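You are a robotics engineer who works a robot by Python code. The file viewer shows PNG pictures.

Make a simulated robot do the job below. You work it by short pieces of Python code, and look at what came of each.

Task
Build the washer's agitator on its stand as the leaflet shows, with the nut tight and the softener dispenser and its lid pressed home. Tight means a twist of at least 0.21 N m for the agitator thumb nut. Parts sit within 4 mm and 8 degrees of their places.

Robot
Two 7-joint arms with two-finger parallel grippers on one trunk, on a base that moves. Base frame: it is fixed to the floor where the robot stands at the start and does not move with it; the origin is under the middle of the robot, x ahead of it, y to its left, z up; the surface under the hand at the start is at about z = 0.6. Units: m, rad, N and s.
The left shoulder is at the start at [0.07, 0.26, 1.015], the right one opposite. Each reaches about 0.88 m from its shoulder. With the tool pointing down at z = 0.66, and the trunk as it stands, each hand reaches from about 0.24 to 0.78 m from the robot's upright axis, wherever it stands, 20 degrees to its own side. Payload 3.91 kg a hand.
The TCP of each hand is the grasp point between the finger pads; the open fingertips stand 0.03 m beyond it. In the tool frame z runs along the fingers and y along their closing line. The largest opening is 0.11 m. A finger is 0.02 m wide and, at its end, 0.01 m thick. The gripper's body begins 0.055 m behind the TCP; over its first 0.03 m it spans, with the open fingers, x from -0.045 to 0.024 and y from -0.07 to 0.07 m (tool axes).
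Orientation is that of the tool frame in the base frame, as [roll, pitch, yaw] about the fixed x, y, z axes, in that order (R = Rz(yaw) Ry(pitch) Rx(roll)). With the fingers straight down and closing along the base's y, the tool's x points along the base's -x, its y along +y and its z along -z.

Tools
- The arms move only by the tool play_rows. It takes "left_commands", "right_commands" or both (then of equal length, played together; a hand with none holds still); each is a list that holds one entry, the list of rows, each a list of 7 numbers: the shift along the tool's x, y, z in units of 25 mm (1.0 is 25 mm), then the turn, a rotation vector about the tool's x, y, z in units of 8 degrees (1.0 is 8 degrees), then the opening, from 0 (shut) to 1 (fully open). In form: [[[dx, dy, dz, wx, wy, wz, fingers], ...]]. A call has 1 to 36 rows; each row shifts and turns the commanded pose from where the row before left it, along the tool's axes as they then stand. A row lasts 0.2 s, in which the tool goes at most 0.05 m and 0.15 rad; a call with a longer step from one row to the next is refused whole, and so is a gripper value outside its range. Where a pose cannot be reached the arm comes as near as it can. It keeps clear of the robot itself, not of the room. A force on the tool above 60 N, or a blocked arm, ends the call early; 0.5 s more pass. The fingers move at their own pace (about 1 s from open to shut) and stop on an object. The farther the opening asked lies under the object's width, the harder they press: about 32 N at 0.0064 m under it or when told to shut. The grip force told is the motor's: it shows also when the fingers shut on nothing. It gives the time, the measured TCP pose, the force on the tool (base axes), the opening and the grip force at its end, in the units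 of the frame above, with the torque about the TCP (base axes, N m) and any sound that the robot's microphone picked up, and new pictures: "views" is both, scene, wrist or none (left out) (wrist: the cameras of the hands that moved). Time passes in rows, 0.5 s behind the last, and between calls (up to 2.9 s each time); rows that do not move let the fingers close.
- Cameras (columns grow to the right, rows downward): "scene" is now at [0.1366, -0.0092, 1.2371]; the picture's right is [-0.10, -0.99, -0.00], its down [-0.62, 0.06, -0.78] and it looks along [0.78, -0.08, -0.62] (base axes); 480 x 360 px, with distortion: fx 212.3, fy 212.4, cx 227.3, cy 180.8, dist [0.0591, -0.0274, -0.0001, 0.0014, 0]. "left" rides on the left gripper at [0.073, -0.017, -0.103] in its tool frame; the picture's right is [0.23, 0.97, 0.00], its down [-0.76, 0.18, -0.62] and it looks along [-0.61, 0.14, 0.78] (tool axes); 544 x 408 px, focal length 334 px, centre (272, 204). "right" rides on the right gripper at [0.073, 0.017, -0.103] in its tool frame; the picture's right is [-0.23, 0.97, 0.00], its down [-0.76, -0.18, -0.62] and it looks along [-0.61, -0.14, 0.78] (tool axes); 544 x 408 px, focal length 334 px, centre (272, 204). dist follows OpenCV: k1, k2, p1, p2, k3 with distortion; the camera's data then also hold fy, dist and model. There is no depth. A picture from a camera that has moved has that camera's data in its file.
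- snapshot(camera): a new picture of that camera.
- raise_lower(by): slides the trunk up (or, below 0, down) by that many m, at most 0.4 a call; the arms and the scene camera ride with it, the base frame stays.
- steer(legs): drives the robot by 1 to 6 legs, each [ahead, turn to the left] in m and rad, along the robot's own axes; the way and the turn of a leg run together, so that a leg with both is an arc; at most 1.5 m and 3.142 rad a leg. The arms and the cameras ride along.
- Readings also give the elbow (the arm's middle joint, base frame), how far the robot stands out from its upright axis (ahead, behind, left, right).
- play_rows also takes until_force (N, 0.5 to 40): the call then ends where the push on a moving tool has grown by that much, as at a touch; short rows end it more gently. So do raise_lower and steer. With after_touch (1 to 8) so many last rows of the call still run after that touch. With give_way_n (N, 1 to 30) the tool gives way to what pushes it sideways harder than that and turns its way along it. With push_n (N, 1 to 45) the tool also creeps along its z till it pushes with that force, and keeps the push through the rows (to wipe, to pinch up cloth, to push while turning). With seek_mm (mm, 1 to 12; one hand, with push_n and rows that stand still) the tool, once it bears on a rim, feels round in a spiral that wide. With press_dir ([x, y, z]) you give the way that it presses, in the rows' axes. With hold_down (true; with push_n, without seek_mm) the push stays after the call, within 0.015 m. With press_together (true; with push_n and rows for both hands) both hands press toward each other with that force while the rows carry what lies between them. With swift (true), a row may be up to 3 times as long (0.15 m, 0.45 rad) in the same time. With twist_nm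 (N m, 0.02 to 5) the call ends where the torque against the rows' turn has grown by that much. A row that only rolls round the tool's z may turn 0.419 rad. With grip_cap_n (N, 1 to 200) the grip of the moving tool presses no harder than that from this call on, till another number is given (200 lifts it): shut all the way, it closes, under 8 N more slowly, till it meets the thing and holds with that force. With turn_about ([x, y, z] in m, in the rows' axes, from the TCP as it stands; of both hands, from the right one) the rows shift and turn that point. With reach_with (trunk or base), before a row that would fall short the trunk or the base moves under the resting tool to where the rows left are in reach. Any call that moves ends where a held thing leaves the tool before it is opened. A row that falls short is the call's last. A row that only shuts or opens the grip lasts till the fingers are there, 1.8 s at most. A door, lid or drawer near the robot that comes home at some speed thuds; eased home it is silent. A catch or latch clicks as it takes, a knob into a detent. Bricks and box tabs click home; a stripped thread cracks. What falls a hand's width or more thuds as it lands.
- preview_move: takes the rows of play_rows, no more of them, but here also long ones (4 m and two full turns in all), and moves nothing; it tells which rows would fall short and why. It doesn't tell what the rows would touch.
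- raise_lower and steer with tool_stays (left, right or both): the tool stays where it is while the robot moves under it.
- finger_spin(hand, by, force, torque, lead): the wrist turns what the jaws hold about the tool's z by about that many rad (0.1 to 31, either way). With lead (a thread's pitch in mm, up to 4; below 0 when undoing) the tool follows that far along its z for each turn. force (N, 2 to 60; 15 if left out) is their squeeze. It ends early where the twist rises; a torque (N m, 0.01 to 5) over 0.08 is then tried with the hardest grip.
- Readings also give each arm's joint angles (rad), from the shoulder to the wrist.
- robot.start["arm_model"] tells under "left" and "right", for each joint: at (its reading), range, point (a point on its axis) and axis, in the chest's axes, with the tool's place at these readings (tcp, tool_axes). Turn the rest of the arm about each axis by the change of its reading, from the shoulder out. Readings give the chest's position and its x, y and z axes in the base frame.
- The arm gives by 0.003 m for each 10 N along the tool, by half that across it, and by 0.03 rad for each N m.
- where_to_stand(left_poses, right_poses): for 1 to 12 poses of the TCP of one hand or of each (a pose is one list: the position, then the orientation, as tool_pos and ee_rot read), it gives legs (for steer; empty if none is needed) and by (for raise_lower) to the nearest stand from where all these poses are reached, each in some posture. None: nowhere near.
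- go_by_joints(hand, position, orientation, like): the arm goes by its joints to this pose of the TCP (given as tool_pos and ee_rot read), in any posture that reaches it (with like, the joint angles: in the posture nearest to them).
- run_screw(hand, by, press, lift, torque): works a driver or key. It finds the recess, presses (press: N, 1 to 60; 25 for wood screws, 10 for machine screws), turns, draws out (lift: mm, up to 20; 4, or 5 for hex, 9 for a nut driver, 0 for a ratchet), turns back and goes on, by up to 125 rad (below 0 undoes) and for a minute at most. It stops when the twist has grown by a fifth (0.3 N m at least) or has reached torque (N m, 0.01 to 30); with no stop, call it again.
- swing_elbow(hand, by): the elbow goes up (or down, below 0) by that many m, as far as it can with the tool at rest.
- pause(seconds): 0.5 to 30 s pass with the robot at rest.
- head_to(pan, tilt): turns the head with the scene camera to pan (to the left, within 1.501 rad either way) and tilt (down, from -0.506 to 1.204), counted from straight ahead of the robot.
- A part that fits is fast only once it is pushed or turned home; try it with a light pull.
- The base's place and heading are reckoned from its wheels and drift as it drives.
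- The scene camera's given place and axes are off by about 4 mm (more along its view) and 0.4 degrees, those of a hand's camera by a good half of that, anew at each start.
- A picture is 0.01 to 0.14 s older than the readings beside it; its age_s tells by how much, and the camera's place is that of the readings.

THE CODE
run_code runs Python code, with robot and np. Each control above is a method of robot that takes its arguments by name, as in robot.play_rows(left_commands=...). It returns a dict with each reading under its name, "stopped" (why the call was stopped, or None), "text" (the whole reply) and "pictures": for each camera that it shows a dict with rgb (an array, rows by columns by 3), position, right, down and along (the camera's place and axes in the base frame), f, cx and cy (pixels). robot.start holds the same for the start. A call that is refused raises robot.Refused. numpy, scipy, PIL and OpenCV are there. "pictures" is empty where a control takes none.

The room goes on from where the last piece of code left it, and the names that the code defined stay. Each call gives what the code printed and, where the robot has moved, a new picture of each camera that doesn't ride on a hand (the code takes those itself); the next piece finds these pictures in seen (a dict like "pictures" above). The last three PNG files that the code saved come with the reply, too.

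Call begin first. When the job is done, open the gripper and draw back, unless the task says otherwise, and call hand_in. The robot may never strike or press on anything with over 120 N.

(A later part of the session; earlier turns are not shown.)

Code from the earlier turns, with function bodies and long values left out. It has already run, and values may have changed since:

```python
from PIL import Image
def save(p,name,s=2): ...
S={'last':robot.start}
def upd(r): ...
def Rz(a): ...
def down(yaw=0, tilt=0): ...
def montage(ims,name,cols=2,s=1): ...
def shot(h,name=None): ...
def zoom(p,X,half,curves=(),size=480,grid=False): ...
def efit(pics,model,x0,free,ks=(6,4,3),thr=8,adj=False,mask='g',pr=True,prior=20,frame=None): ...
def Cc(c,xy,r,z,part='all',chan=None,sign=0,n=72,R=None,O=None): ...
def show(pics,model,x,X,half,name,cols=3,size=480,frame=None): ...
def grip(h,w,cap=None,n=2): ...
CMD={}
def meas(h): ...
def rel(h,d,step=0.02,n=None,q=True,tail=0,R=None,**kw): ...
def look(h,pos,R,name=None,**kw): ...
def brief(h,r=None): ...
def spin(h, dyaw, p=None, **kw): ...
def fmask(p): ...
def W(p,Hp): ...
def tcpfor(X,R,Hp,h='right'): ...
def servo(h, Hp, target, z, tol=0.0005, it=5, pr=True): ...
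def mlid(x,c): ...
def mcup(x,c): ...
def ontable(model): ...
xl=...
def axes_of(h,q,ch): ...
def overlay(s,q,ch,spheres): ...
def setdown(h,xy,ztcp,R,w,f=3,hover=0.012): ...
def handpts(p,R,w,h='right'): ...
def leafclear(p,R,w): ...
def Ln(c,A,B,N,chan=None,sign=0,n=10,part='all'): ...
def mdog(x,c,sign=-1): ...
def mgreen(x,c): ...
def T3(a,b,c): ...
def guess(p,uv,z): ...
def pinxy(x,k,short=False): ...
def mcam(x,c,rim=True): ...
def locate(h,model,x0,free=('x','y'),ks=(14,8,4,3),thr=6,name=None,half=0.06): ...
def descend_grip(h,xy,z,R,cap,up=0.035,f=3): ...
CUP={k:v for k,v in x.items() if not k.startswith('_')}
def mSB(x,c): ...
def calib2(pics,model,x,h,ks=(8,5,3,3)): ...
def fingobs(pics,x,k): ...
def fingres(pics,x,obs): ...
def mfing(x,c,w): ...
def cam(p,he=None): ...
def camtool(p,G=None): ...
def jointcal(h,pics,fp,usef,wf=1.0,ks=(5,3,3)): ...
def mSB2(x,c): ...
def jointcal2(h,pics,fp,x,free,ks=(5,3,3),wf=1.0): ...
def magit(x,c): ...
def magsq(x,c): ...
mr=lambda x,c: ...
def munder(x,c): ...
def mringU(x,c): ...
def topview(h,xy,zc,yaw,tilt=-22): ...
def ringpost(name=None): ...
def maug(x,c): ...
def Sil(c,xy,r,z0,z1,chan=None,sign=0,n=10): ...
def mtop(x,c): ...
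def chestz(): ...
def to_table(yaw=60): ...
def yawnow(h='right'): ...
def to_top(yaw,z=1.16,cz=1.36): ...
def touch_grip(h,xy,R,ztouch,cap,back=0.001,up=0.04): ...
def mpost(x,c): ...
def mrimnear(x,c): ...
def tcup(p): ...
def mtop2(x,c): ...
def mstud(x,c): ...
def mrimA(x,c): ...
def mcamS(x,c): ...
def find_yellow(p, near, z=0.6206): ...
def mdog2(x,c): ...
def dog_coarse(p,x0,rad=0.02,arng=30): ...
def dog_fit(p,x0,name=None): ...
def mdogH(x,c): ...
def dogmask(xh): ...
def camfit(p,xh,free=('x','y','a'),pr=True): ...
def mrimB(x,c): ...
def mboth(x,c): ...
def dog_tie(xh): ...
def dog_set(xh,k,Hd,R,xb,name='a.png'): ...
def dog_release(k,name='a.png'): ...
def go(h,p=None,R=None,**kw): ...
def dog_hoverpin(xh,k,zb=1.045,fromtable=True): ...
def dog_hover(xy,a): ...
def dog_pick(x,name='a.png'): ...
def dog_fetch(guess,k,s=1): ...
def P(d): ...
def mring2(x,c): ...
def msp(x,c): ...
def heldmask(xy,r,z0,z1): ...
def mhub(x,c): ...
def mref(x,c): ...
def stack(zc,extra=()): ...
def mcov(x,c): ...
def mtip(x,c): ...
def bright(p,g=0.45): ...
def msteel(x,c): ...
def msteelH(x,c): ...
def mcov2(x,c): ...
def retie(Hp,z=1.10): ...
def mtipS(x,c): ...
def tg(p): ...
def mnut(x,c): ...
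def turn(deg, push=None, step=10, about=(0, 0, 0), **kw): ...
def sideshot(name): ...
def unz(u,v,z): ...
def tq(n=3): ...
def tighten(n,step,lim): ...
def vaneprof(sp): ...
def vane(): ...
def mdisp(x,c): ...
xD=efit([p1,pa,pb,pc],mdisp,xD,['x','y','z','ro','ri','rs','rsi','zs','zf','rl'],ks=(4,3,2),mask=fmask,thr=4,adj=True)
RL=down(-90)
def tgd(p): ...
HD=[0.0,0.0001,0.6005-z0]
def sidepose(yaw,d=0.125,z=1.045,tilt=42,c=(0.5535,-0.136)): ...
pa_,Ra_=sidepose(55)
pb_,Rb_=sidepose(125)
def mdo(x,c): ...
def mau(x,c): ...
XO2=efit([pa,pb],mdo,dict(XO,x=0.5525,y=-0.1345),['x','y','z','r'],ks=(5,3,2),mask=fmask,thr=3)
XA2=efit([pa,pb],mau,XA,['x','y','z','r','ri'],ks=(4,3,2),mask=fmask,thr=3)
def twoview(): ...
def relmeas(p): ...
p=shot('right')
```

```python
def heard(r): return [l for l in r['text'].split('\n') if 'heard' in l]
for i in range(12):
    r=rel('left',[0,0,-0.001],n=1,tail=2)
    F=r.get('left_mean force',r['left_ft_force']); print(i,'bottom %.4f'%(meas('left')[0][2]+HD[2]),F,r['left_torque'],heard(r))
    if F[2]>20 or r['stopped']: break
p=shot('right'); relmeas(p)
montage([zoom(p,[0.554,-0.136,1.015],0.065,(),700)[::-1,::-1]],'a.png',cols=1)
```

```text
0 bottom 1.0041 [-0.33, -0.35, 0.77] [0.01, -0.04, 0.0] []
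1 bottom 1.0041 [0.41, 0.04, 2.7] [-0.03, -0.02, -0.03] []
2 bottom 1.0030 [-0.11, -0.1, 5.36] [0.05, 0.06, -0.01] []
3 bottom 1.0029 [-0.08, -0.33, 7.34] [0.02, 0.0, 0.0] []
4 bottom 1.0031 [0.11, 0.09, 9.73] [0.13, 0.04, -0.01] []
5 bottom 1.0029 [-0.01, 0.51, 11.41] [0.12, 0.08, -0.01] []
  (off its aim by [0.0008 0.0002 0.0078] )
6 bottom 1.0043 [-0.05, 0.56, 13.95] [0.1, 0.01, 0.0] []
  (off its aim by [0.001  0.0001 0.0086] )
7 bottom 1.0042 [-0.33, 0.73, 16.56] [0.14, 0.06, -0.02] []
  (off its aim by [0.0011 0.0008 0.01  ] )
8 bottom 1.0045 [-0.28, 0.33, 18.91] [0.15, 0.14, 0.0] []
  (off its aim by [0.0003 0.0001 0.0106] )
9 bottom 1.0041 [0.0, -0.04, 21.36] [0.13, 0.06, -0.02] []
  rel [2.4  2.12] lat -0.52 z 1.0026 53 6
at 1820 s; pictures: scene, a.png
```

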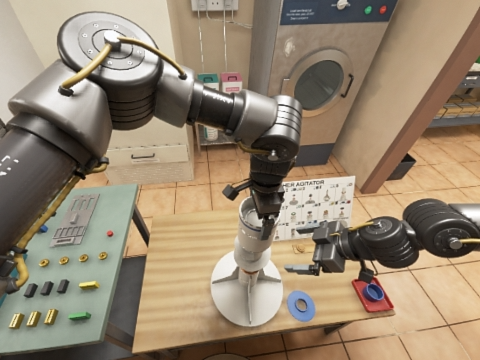

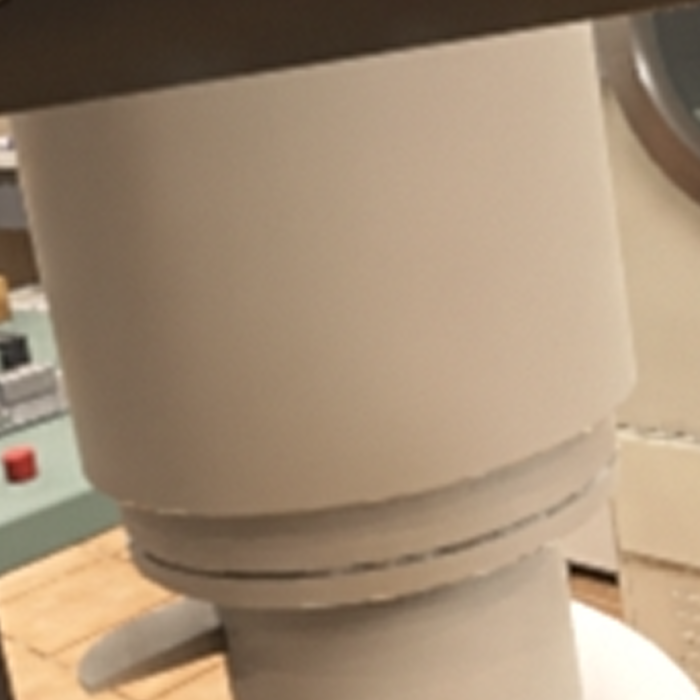

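```python
n=0
for i in range(10):
    r=rel('left',[0,0,-0.0015],n=1,tail=2); n+=1
    F=r.get('left_mean force',r['left_ft_force']); print(i,'bottom %.4f'%(meas('left')[0][2]+HD[2]),F,r['left_torque'],r['left_grip_width'],heard(r))
    if F[2]>40 or r['stopped'] or heard(r): break
p=shot('right'); relmeas(p)
montage([zoom(p,[0.554,-0.136,1.015],0.065,(),700)[::-1,::-1]],'a.png',cols=1)
print(CMD['left'][0],meas('left')[0])
```

```text
(off its aim by [-0.0001 -0.001   0.0119] )
0 bottom 1.0039 [-0.54, 0.73, 25.39] [0.16, 0.09, 0.0] 0.1026 []
  (off its aim by [-0.0003 -0.0013  0.0136] )
1 bottom 1.0041 [-0.13, 0.94, 26.06] [0.18, 0.1, 0.0] 0.1026 []
  (off its aim by [-0.0009 -0.0012  0.0141] )
2 bottom 1.0032 [0.07, 0.46, 30.44] [0.17, 0.06, -0.03] 0.1026 []
  (off its aim by [ 0.0001 -0.0012  0.0156] )
3 bottom 1.0032 [-0.02, 0.4, 31.8] [0.11, 0.06, -0.01] 0.1027 []
  (off its aim by [-0.0008 -0.0013  0.0157] )
4 bottom 1.0018 [-0.37, 0.47, 32.22] [0.04, 0.16, 0.02] 0.1027 []
  (off its aim by [-0.0018 -0.0011  0.0151] )
5 bottom 0.9996 [0.22, 0.05, 31.73] [0.0, 0.11, -0.02] 0.1026 []
  (off its aim by [-0.0011 -0.0016  0.0158] )
6 bottom 0.9988 [0.03, -0.08, 32.32] [0.01, 0.11, 0.0] 0.1026 []
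  (off its aim by [-0.0009 -0.0017  0.0175] )
7 bottom 0.9990 [-0.58, 0.29, 36.07] [0.04, 0.13, 0.01] 0.1026 []
  (off its aim by [-0.0008 -0.0001  0.0151] )
8 bottom 0.9951 [-0.12, -0.07, 34.82] [0.02, 0.05, 0.06] 0.1025 []
  (off its aim by [-0.0018 -0.0012  0.0163] )
9 bottom 0.9948 [0.23, -0.03, 34.27] [0.09, 0.05, -0.01] 0.1026 []
  rel [-0.31  0.2 ] lat 0.36 z 0.9921 40 9
[ 0.5541 -0.1359  1.0907] [ 0.5523 -0.1371  1.107 ]
at 1827 s; pictures: scene, a.png
```

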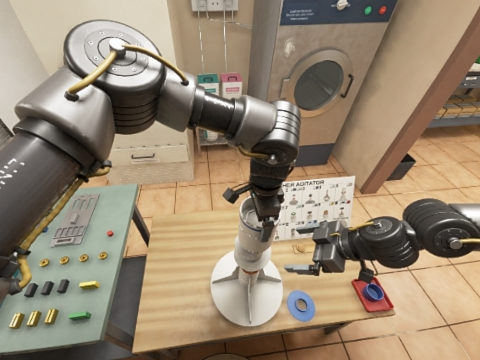

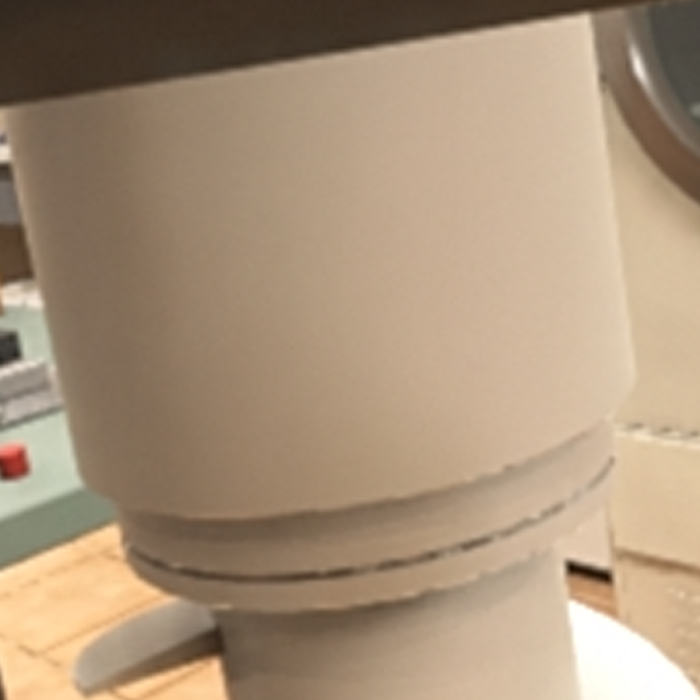

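```python
r=rel('left',[0,0,0.0145],n=6,tail=2,q=False)
r=rel('left',[0,0,0.002],n=2,tail=2,q=False)
z1=meas('left')[0][2]
r=rel('left',[0,0,0.005],n=6,until_force=7,q=False); print(heard(r),'rose',meas('left')[0][2]-z1)
p=shot('right')
montage([zoom(p,[0.554,-0.136,1.015],0.065,(),700)[::-1,::-1]],'a.png',cols=1)
```

```text
left p [ 0.5553 -0.1367  1.1068] z [-0.    -0.003 -1.   ] yaw -90.0 F [-0.14, -0.17, 1.52] T [-0.18, -0.01, -0.03] w 0.1027 31.6 | stop:  | 
left p [ 0.5557 -0.1362  1.1069] z [-0.002 -0.001 -1.   ] yaw -90.0 F [-0.3, -0.98, -3.49] T [-0.15, 0.01, 0.0] w 0.1027 31.7 | stop:  | 
left p [ 0.5556 -0.1355  1.1076] z [-0.006 -0.004 -1.   ] yaw -90.0 F [-0.4, -0.4, -4.1] T [0.01, 0.02, 0.02] w 0.1027 31.9 | stop: stopped in row 5 (left hand): the force on the tool changed by as much as was asked; the commanded pose now lies on the row's line, as far along as the tool got | 
[] rose 0.0007486994471117558
at 1831 s; pictures: scene, a.png
```

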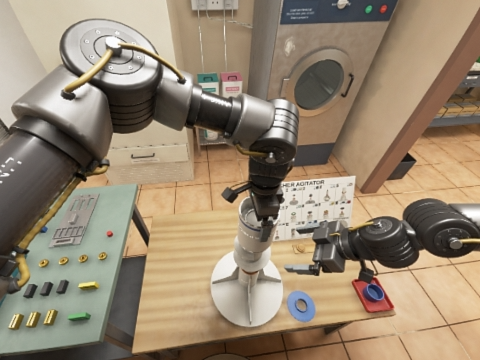

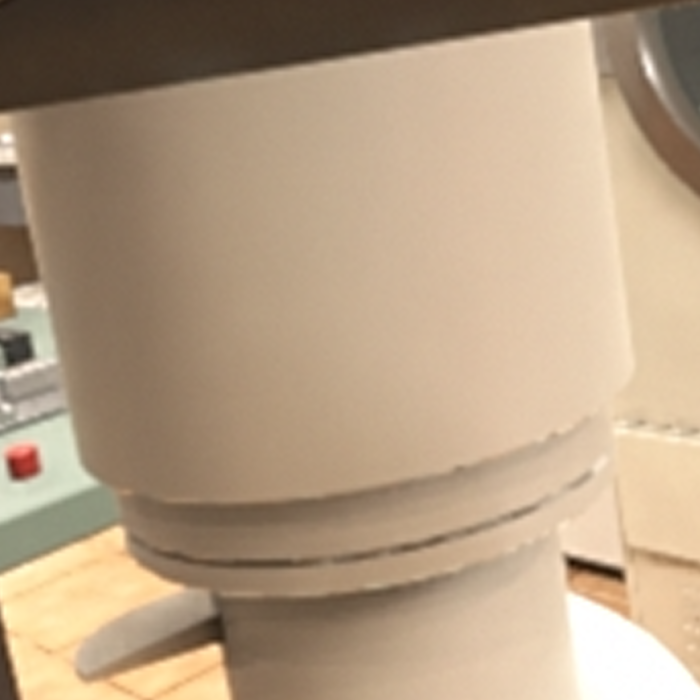

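```python
r=rel('left',[0,0,-0.005],n=6,until_force=7,q=False)
grip('left',0.11,n=4); brief('left')
r=rel('left',[0,0,0.06],n=16,until_force=3,q=False); assert not r['stopped']
p=look('left',[0.5545,-0.136+0.025,1.19],RL); save(p,'b.png')
xE=efit([p],lambda x,c:mdisp(x,c)[:5],dict(xD,x=0.5545,y=-0.136,z=1.1255,zs=1.086,zf=1.082),['x','y','z','zs'],ks=(6,4,3),mask=fmask,thr=4)
show([p],lambda x,c:mdisp(x,c)[:5],xE,[0.5545,-0.136,1.11],0.065,'a.png',size=600)
q=shot('right'); montage([zoom(q,[0.554,-0.136,1.015],0.065,(),600)[::-1,::-1]],'c.png',cols=1)
```

```text
left p [ 0.5549 -0.1369  1.1071] z [-0.004 -0.003 -1.   ] yaw -90.1 F [-0.4, 0.6, -2.3] T [0.03, -0.02, 0.01] w 0.1027 31.7 | stop: stopped in row 6 (left hand): the force on the tool changed by as much as was asked; the commanded pose now lies on the row's line, as far along as the tool got | 
left p [ 0.5547 -0.1371  1.1068] z [-0.004 -0.003 -1.   ] yaw -90.1 F [0.07, -0.27, -0.48] T [0.02, 0.02, 0.0] w 0.1099 0.0 | stop:  | 
left p [ 0.5552 -0.1354  1.1665] z [-0.004 -0.003 -1.   ] yaw -90.0 F [-1.2, -0.2, 0.0] T [0.0, 0.0, -0.02] w 0.1099 0.1 | stop:  | 
{'x': 0.5536, 'y': -0.1354, 'z': 1.1266, 'zs': 1.0873} med 0.33 inl 180/195
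at 1839 s; pictures: scene, b.png, a.png, c.png
```

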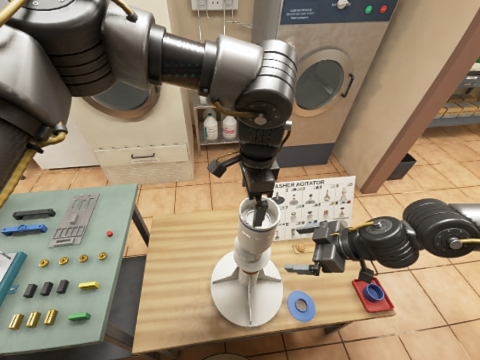

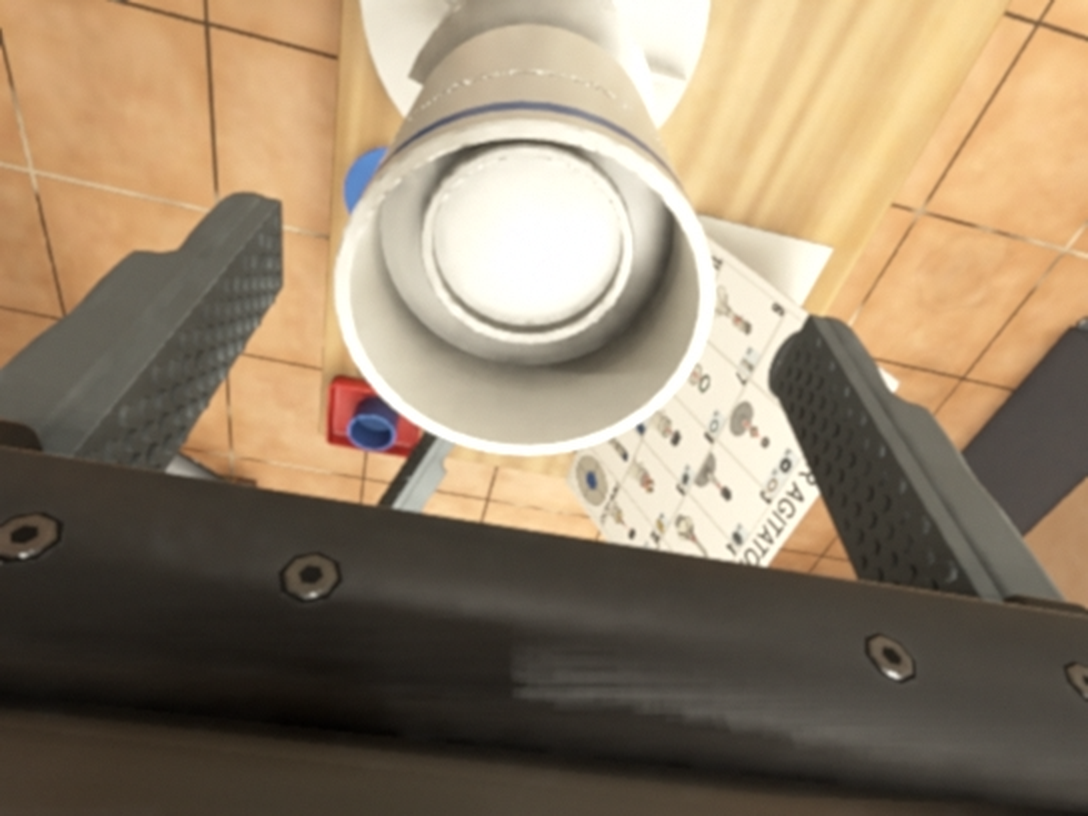

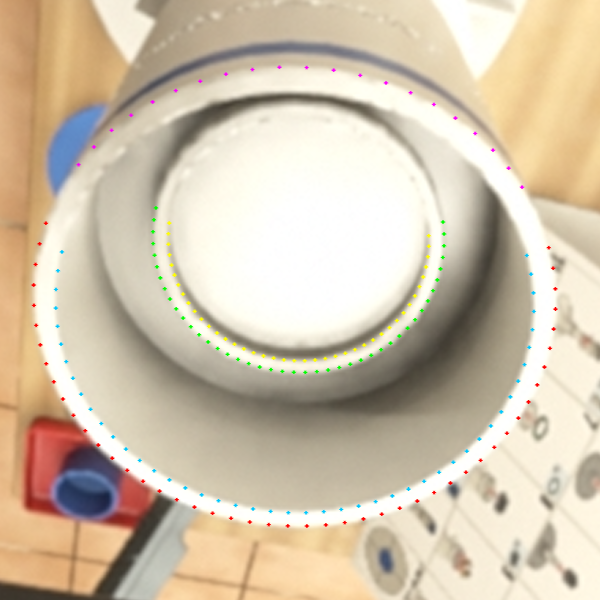

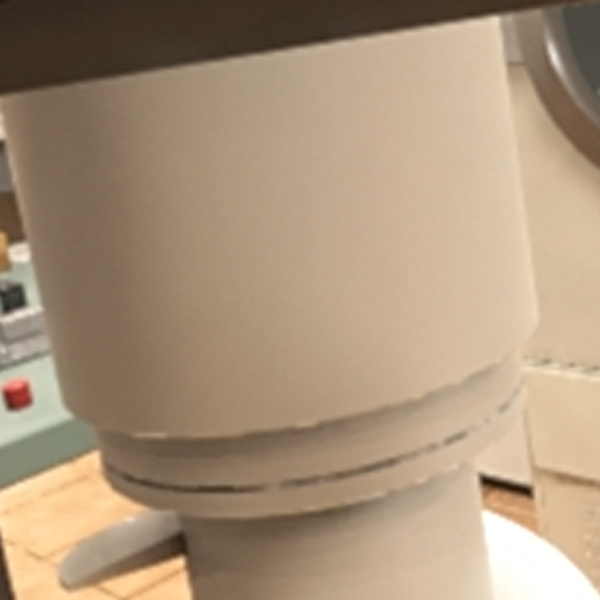

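```python
go('left',[0.555,-0.10,1.26],RL); go('left',[0.58,0.30,chestz()-0.04],down(-128))
go('right',[0.50,-0.36,1.12],down(70,30)); go('right',[0.54,-0.42,1.15],down(40))
to_table(10)
Rl=down(0,25)
p=look('right',[0.63,-0.44,0.70],Rl); brief('right')
Image.fromarray(p['rgb'][::-1,::-1]).resize((1632,1224),Image.LANCZOS).save('a.png')
```

```text
right p [ 0.6318 -0.4402  0.6991] z [ 0.426  0.002 -0.905] yaw -0.2 F [0.21, 0.02, -0.14] T [-0.01, 0.03, -0.02] w 0.11 0.1 | stop:  |
at 1855 s; pictures: scene, a.png
```

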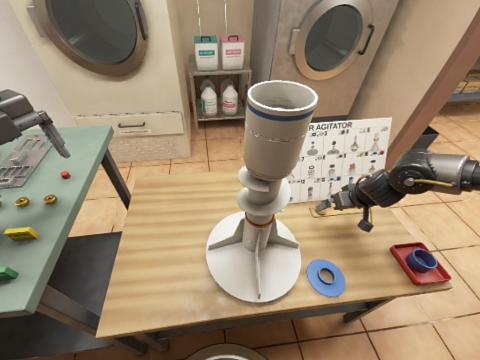

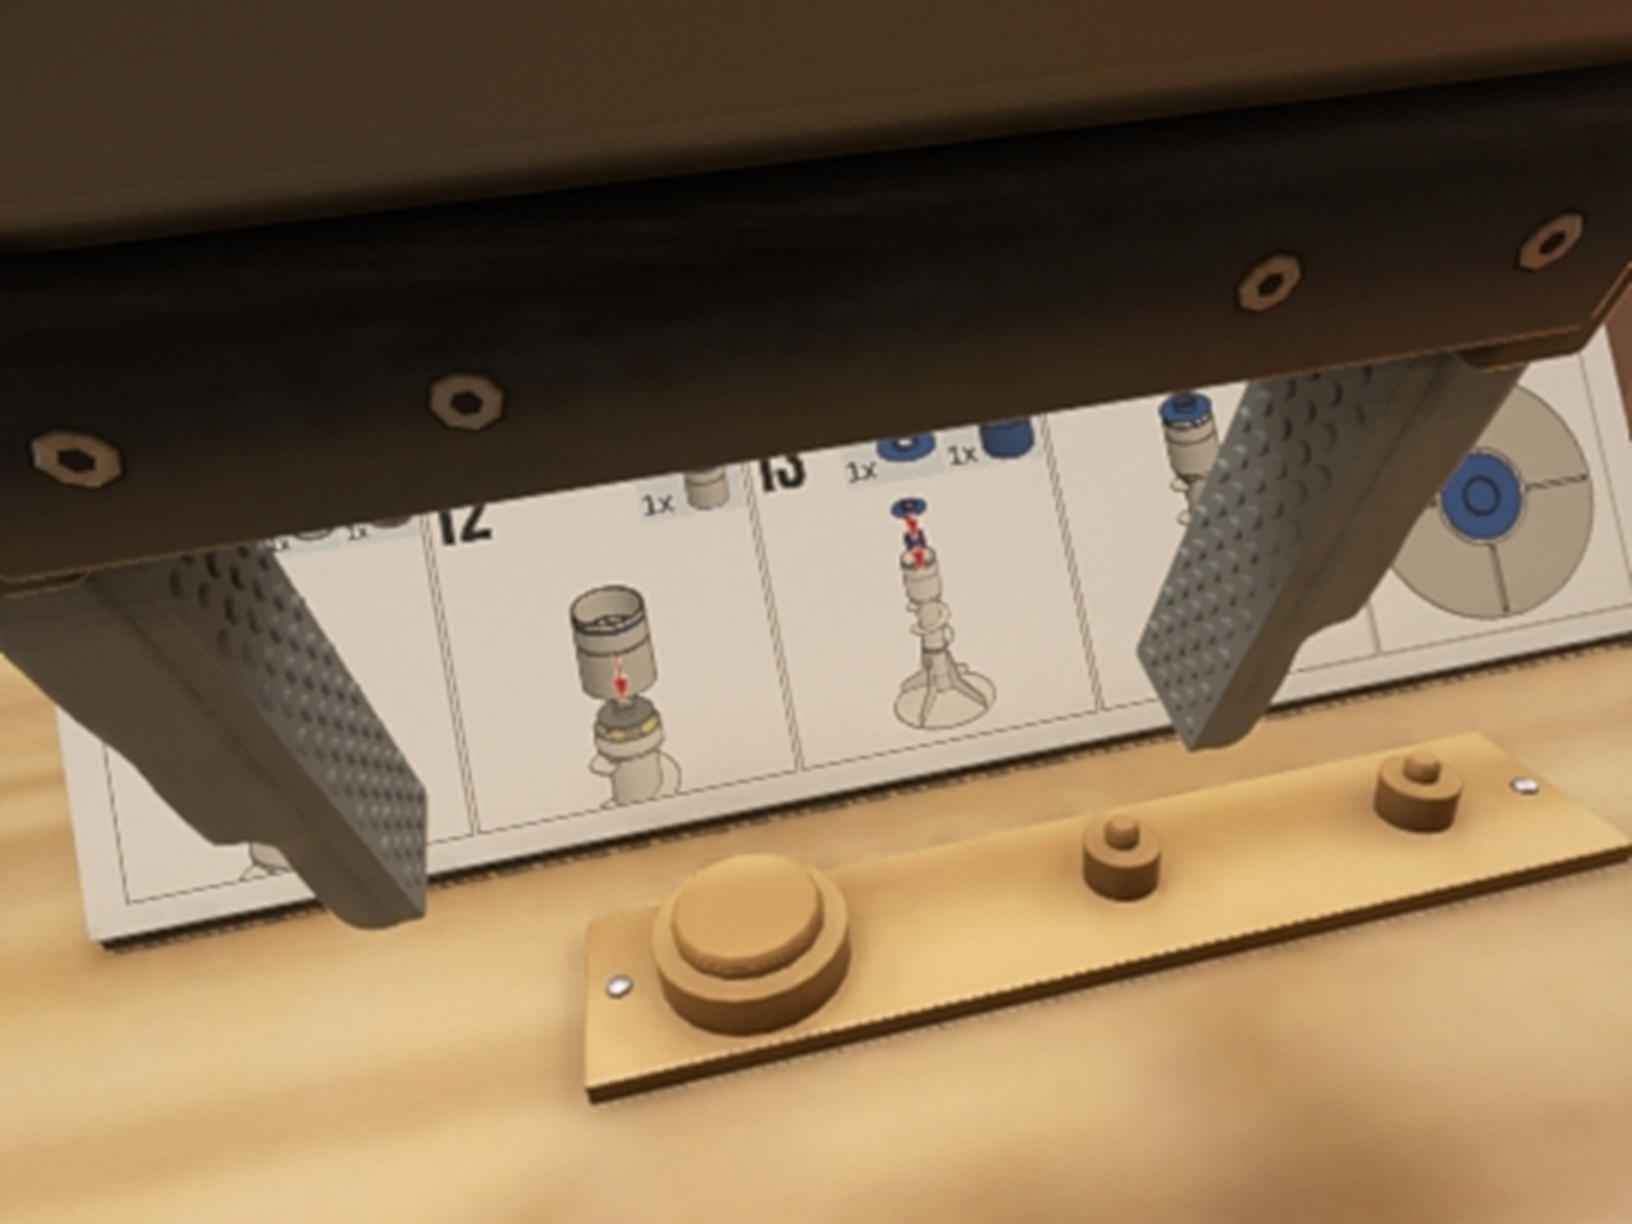

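```python
p=look('right',[0.665,-0.515,0.715],down(0,28)); brief('right')
Image.fromarray(p['rgb'][::-1,::-1][110:300,130:420]).resize((1450,950),Image.LANCZOS).save('a.png')
```

```text
right p [ 0.6662 -0.5155  0.714 ] z [ 0.472 -0.002 -0.881] yaw 0.0 F [0.05, -0.38, -0.21] T [0.01, 0.0, -0.03] w 0.11 0.0 | stop:  |
at 1857 s; pictures: scene, a.png
```

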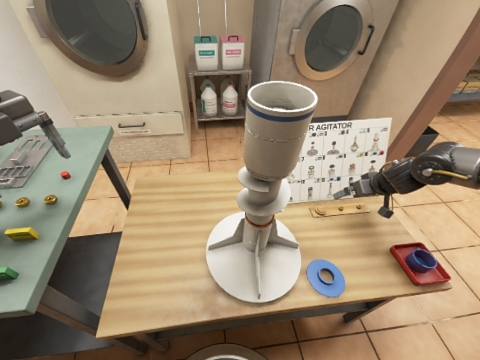

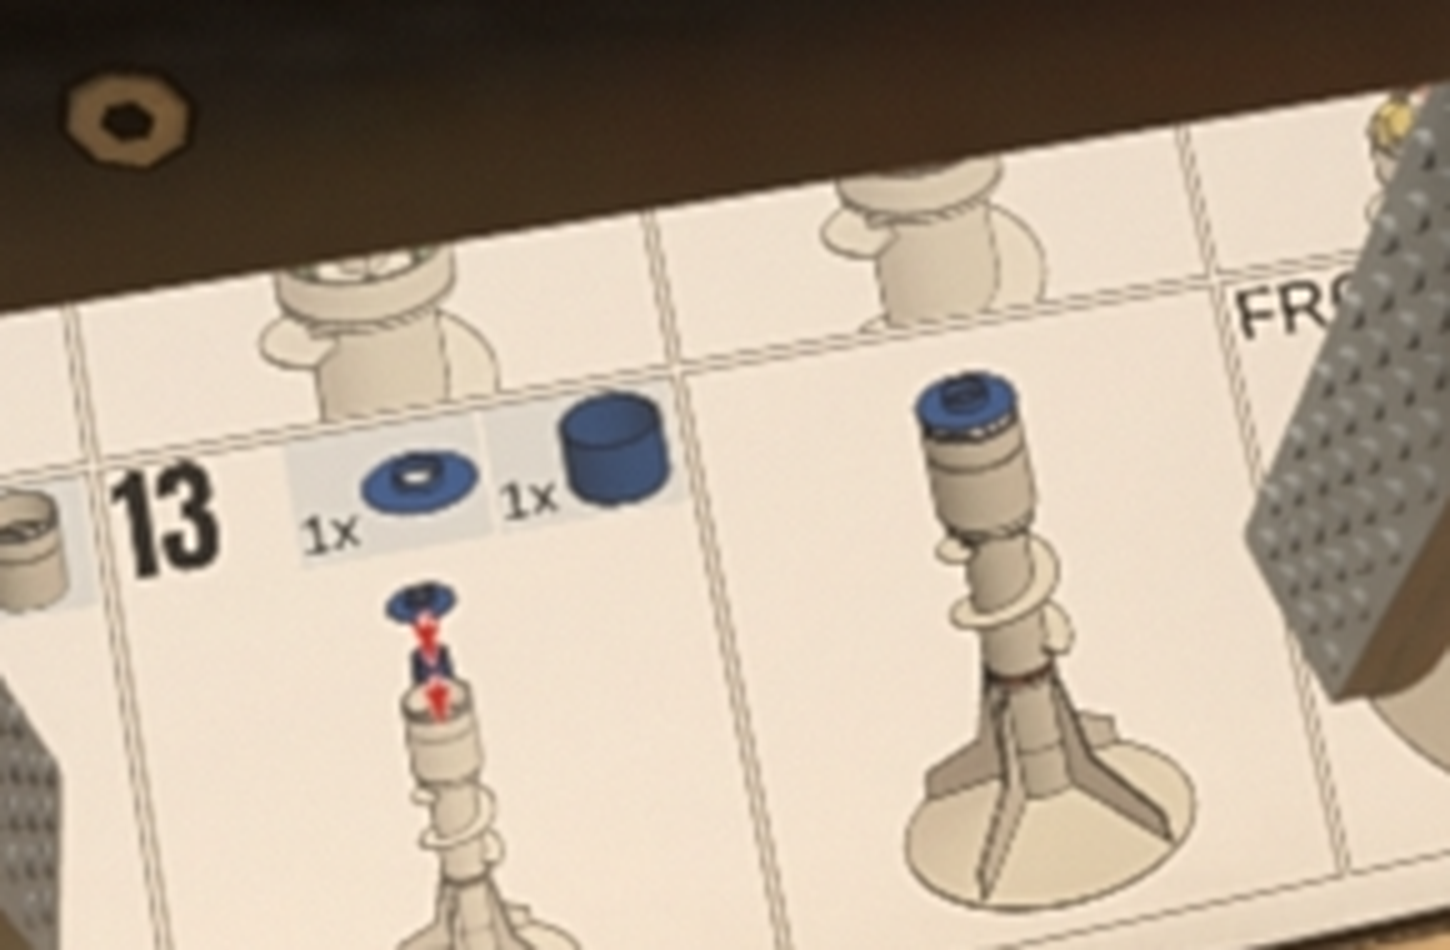

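```python
go('right',[0.60,-0.52,0.78],down(10)); grip('right',0.085)
R=down(60)
p1=look('right',[0.449,-0.63,0.75],R)
xu=efit([p1],mcup,dict(CUP,x=0.449,y=-0.63,z=0.6475,t=0.044,ro=0.0295),['x','y'],ks=(14,8,4,3),mask=fmask,thr=5)
p2=look('right',[xu['x'],xu['y'],0.70],R)
p3=look('right',[xu['x'],xu['y'],0.70],down(170))
xu=efit([p1,p2,p3],mcup,xu,['x','y','z','t','ro','ri'],ks=(5,4,3),mask=fmask,thr=5)
show([p1,p2,p3],mcup,xu,[xu['x'],xu['y'],0.63],0.055,'a.png',size=500)
```

```text
{'x': 0.4498, 'y': -0.63} med 0.47 inl 83/135
{'x': 0.4496, 'y': -0.6297, 'z': 0.6433, 't': 0.0383, 'ro': 0.0301, 'ri': 0.0273} med 0.42 inl 348/463
at 1867 s; pictures: scene, a.png
```

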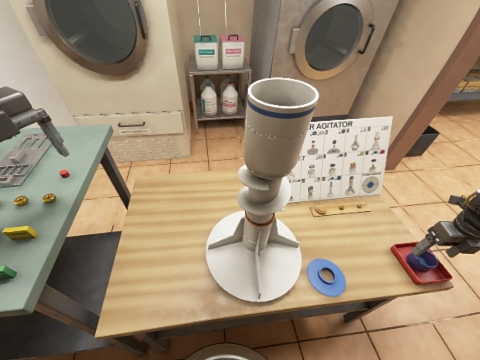

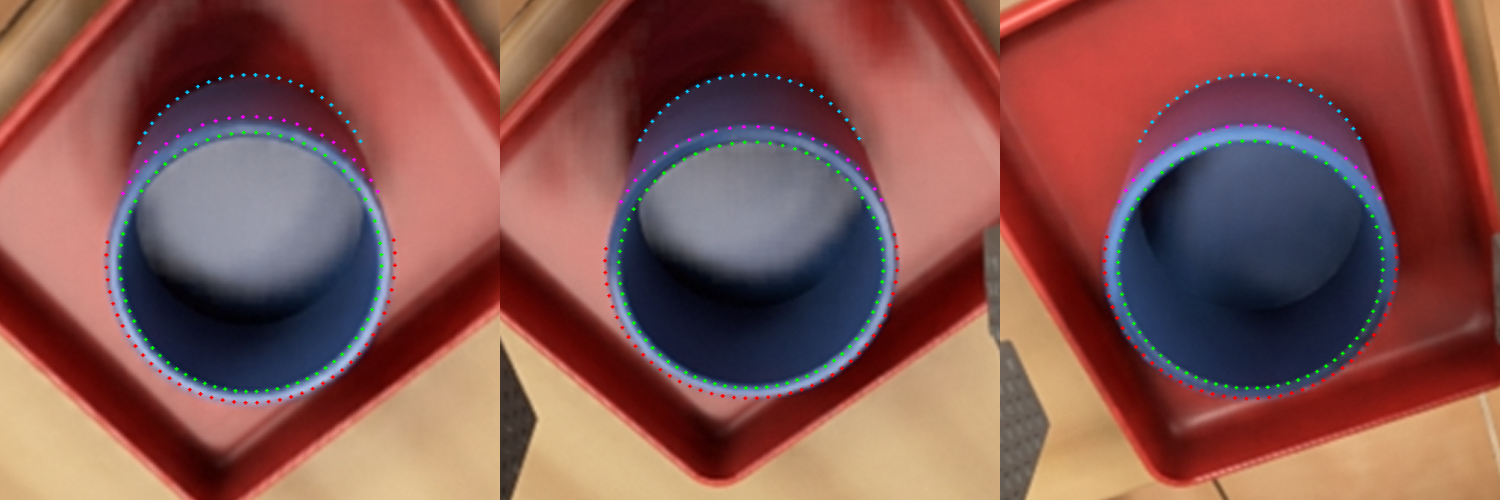

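```python
R=down(90); go('right',[xu['x'],xu['y'],0.70],R); grip('right',0.076)
p=shot('right'); x=efit([p],mcup,xu,['x','y'],ks=(5,3,2),mask=fmask,thr=5)
z0=descend_grip('right',[x['x'],x['y']],0.661,R,18,up=0.05)
p=shot('right'); save(p,'b.png')
hu=efit([p],mcup,dict(xu,x=0,y=0,z=xu['z']-z0),['x','y','z','t'],frame='H',mask=fmask,ks=(6,4,3),thr=5)
show([p],mcup,hu,[0,0,-0.03],0.045,'a.png',size=600,frame='H'); print(xu['z']-z0)
```

```text
{'x': 0.4493, 'y': -0.6295} med 0.35 inl 130/153
right p [ 0.4474 -0.6298  0.6599] z [ 0.     0.001 -1.   ] yaw 89.9 F [-0.08, 0.08, 0.12] T [0.0, 0.01, 0.03] w 0.0589 15.4 | stop:  | 
{'x': 0.001, 'y': -0.0003, 'z': -0.017, 't': 0.0383} med 0.24 inl 101/126
-0.01653012101885254
at 1877 s; pictures: scene, b.png, a.png
```

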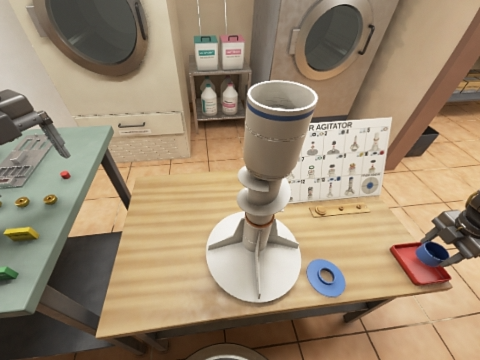

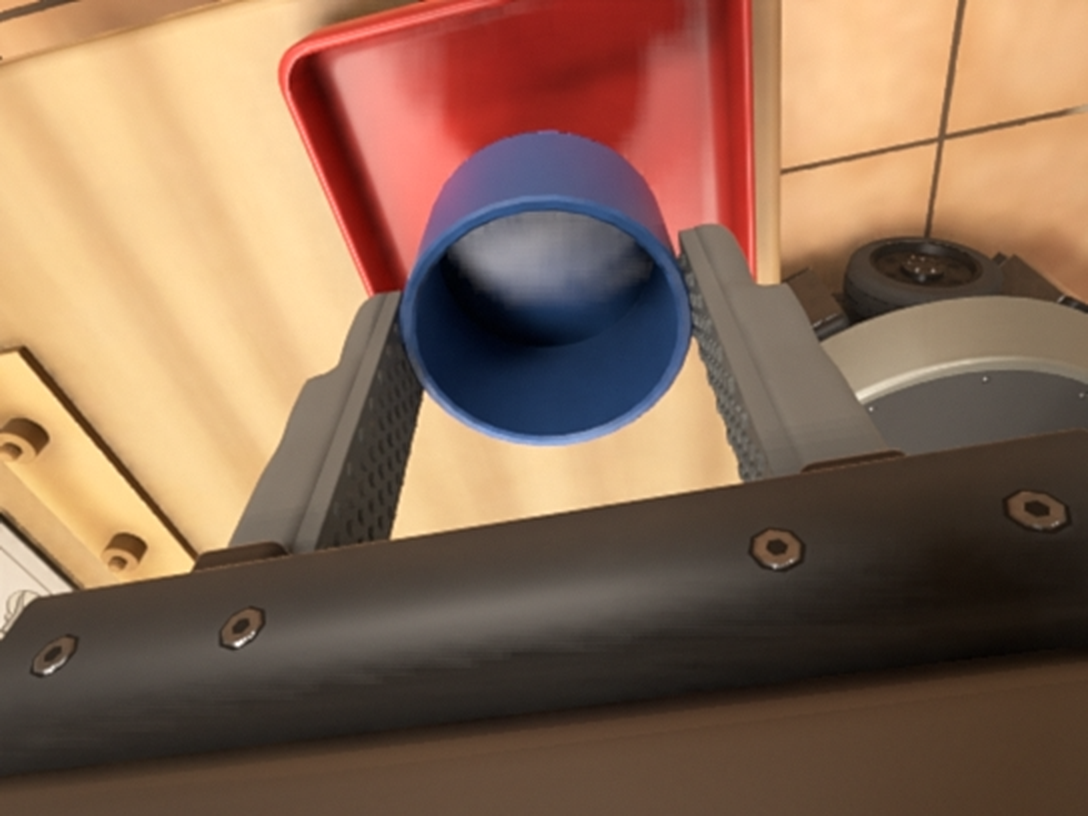

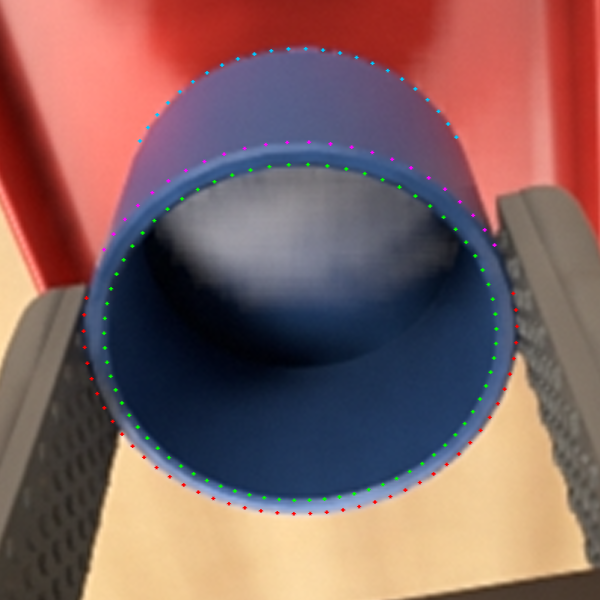

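```python
Hu=[hu['x'],hu['y'],-0.056]
HM=heldmask([hu['x'],hu['y']],0.030,-0.056,-0.017)
PX=np.array([0.5538,-0.1355])
go('right',[0.47,-0.58,0.78],down(90))
to_top(90,z=1.225,cz=1.40)
R=down(90)
p=look('right',tcpfor(np.r_[PX+[0,-0.005],1.145],R,Hu),R)
def mdt(x,c):
    xy=[x['x'],x['y']]
    return [Cc(c,xy,x['ro'],x['z'],'all',[0.3,0.5,1],-1),Cc(c,xy,x['ri'],x['z'],'all',[1,1,1],1),Cc(c,xy,x['rs'],x['zs'],'near',[1,1,1],-1)]
xE=efit([p],mdt,dict(xE,x=PX[0],y=PX[1],z=1.1262),['x','y'],ks=(6,4,3),mask=HM,thr=4)
show([p],mdt,xE,np.r_[PX,1.12],0.065,'a.png',size=700)
```

```text
{'x': 0.5528, 'y': -0.1346} med 0.25 inl 68/95
at 1891 s; pictures: scene, a.png
```

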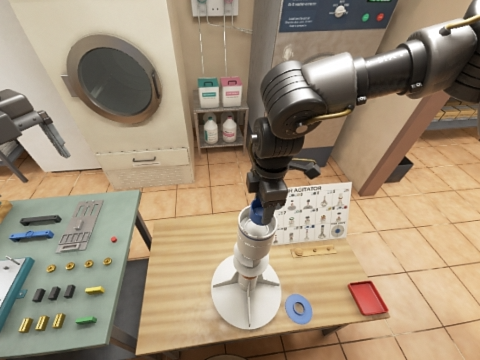

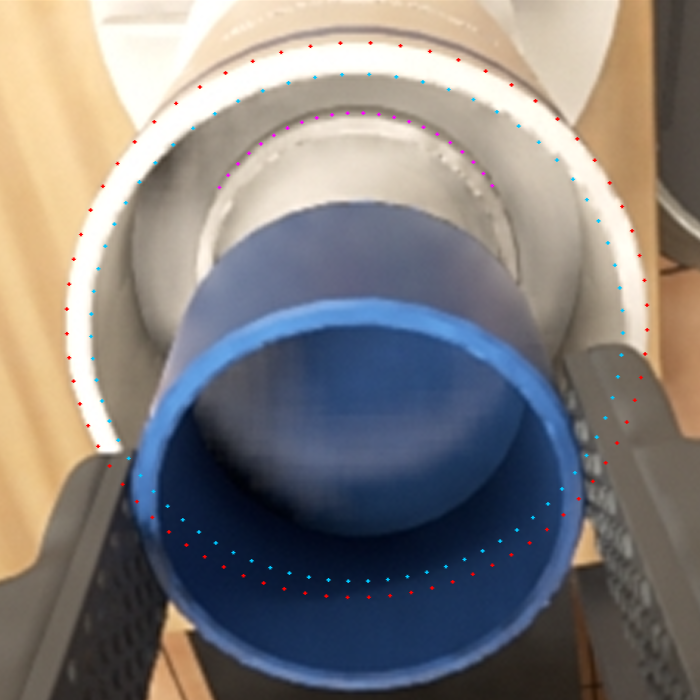

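```python
def tge(p):
    x=efit([p],lambda x,c:mdt(x,c)[:2],xE,['x','y'],ks=(5,3,2),mask=HM,thr=4,pr=False); S['lastfit']=x; return np.array([x['x'],x['y']])
d=tge(p)-W(p,Hu)[:2]
rel('right',np.r_[d,0],n=2)
r=rel('right',[0,0,1.094-W(p,Hu)[2]],n=12,until_force=3,q=False); assert not r['stopped']
p,d=servo('right',Hu,tge,1.093,tol=0.0005,it=7); print(S['lastfit']['_n'])
show([p],mdt,S['lastfit'],np.r_[PX,1.12],0.065,'a.png',size=600)
r=rel('right',[0,0,-0.018],n=18,until_force=2.5,q=False)
p=shot('right'); print(W(p,Hu),tge(p)); show([p],mdt,S['lastfit'],np.r_[PX,1.12],0.065,'b.png',size=600)
```

```text
right p [ 0.5532 -0.1377  1.1479] z [ 0.001 -0.002 -1.   ] yaw 90.3 F [0.8, -0.1, 0.1] T [-0.02, 0.0, -0.01] w 0.0589 15.3 | stop:  | 
  servo [-0.43  1.08  0.7 ]
  servo [-0.67  0.98 -0.5 ]
  servo [ 0.3  -0.23 -1.49]
85
right p [ 0.5546 -0.1349  1.1372] z [ 0.001 -0.001 -1.   ] yaw 90.3 F [0.1, -0.3, 0.0] T [0.02, 0.07, 0.0] w 0.0589 15.6 | stop: stopped in row 15 (right hand): the force on the tool changed by as much as was asked; the commanded pose now lies on the row's line, as far along as the tool got | 
[ 0.5548 -0.134   1.0815] [ 0.5547 -0.134 ]
at 1900 s; pictures: scene, a.png, b.png
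```

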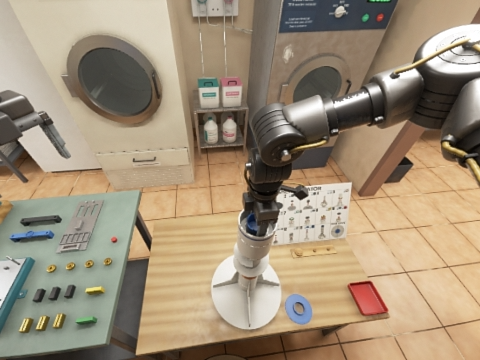

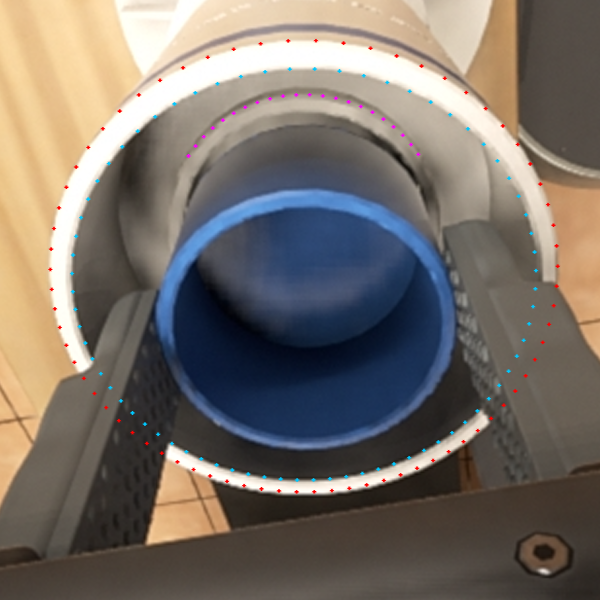

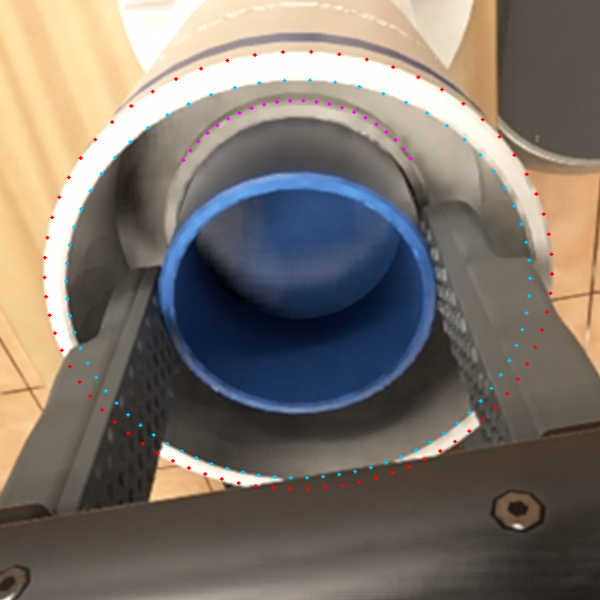

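```python
grip('right',0.065,n=3); brief('right')
r=rel('right',[0,0,0.03],n=10,until_force=3,q=False)
rel('right',[0,0,0.02],n=2); grip('right',0.10)
PP=[]
for yaw in (90,200):
    if yaw!=90: spin('right',yaw-90)
    p=look('right',np.r_[PX-Rz(yaw)[:2,0]*0.015,1.19],down(yaw)); PP.append(p)
    a=efit([p],lambda x,c:mdt(x,c)[:2],xE,['x','y'],ks=(5,3,2),mask=fmask,thr=4)
    b=efit([p],lambda x,c:[mcup(x,c)[k] for k in (0,3)],dict(xu,x=a['x'],y=a['y'],z=1.1205),['x','y'],ks=(5,3,2),mask=fmask,thr=4)
    print('cup-rim mm',(b['x']-a['x'])*1e3,(b['y']-a['y'])*1e3); p['f2']=(a,b)
montage([zoom(p,np.r_[PX,1.12],0.065,[cv[0][cv[3]] for cv in mdt(p['f2'][0],cam(p))+mcup(p['f2'][1],cam(p))],600) for p in PP],'a.png')
```

```text
right p [ 0.5546 -0.1352  1.1369] z [ 0.001 -0.002 -1.   ] yaw 90.3 F [-0.1, -0.12, -0.16] T [-0.04, 0.01, 0.0] w 0.0651 0.1 | stop:  | 
right p [ 0.553  -0.1353  1.1677] z [ 0.001 -0.002 -1.   ] yaw 90.3 F [0.9, -0.7, 0.1] T [-0.01, 0.01, -0.01] w 0.0651 0.1 | stop:  | 
Traceback (most recent call last):
  File "code31", line 13, in efit
    c=getc(p); o=[]
  File "code31", line 9, in <lambda>
    getc=(lambda p:cam(p)) if frame is None else (lambda p:camtool(p))
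                   ~~~^^^
  File "code83", line 5, in cam
    c=_cam(p,he)
  File "code28", line 29, in cam
    return {'position':pos+C@he[3:6],'right':C2[:,0],'down':C2[:,1],'along':C2[:,2],'f':p['f'],'cx':p['cx']+PP[0],'cy':p['cy']+PP[1],'rgb':p['rgb']}
                                                                                                    ~~~~~~~^~~~~~
TypeError: unsupported operand type(s) for +: 'float' and 'dict'
at 1907 s; pictures: scene
```

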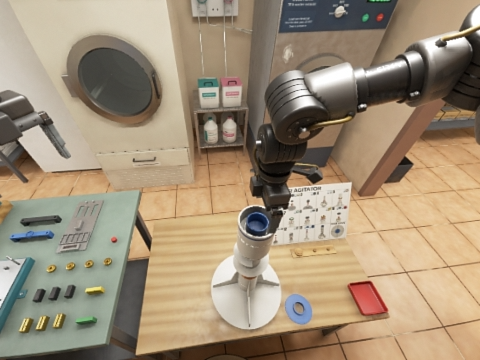

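```python
PP=[-0.5,-0.5]
views_=[]
for yaw in (90,230):
    if yaw!=90: spin('right',yaw-90)
    p=look('right',np.r_[PX-Rz(yaw)[:2,0]*0.015,1.19],down(yaw)); views_.append(p)
    a=efit([p],lambda x,c:mdt(x,c)[:2],xE,['x','y'],ks=(5,3,2),mask=fmask,thr=4)
    b=efit([p],lambda x,c:[mcup(x,c)[k] for k in (0,3)],dict(xu,x=a['x'],y=a['y'],z=1.1205),['x','y'],ks=(5,3,2),mask=fmask,thr=4)
    print('cup-rim mm',(b['x']-a['x'])*1e3,(b['y']-a['y'])*1e3); p['f2']=(a,b)
montage([zoom(p,np.r_[PX,1.12],0.065,[cv[0][cv[3]] for cv in mdt(p['f2'][0],cam(p))+mcup(p['f2'][1],cam(p))],600) for p in views_],'a.png')
```

```text
{'x': 0.5532, 'y': -0.1338} med 0.24 inl 121/142
{'x': 0.5532, 'y': -0.1339} med 0.35 inl 113/114
cup-rim mm 0.022617466079677406 -0.09329178659547854
{'x': 0.5537, 'y': -0.1346} med 0.14 inl 137/142
{'x': 0.5533, 'y': -0.1355} med 0.39 inl 86/114
cup-rim mm -0.402365177189945 -0.8871292570508116
at 1914 s; pictures: scene, a.png
```

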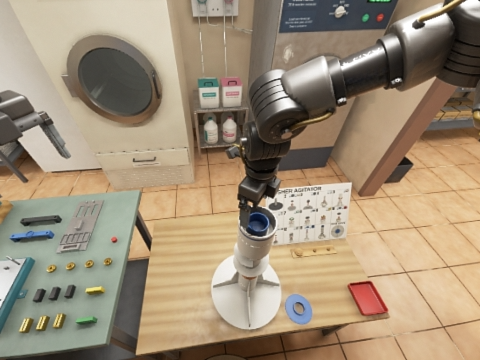

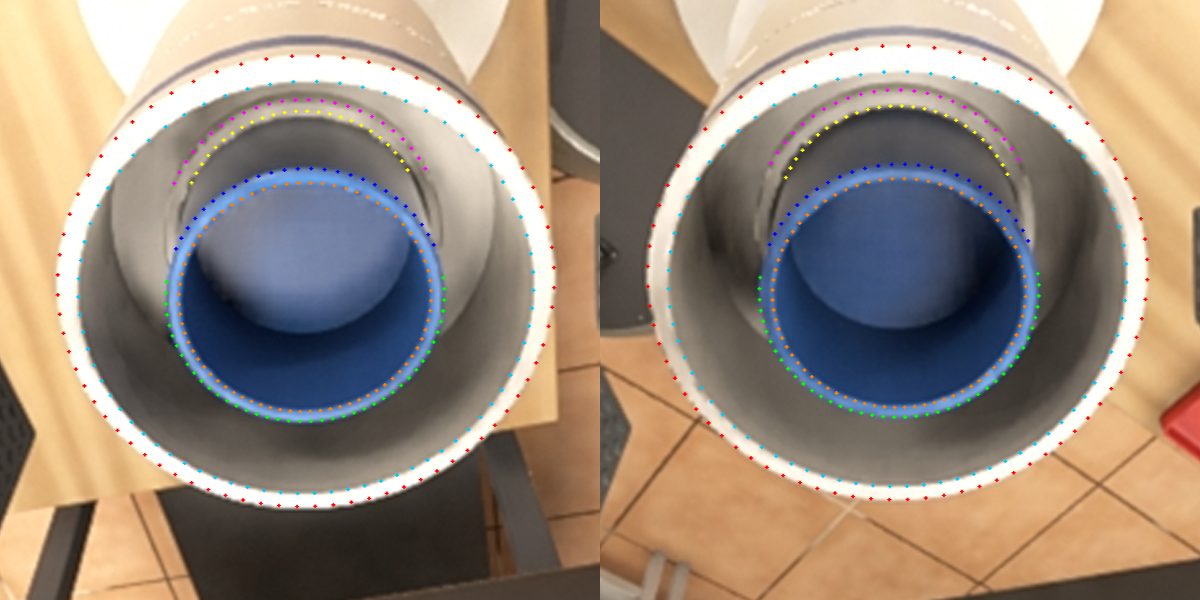

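```python
go('right',np.r_[PX,1.21]); spin('right',90-yawnow(),[0.54,-0.42,1.21])
to_table(90); grip('right',0.066)
R=down(90)
p1=look('right',[0.447,-0.35,0.71],R)
xl2=efit([p1],ontable(mlid),dict(xl,x=0.447,y=-0.335),['x','y'],ks=(14,8,4,3),mask=fmask,thr=5)
p2=look('right',[xl2['x'],xl2['y'],0.665],R)
xl2=efit([p2],ontable(mlid),xl2,['x','y'],ks=(5,4,3),mask=fmask,thr=5)
show([p1,p2],ontable(mlid),xl2,[xl2['x'],xl2['y'],0.606],0.065,'a.png',size=600)
```

```text
{'x': 0.4489, 'y': -0.3336} med 0.28 inl 148/179
{'x': 0.4489, 'y': -0.3335} med 0.54 inl 90/157
at 1932 s; pictures: scene, a.png
```

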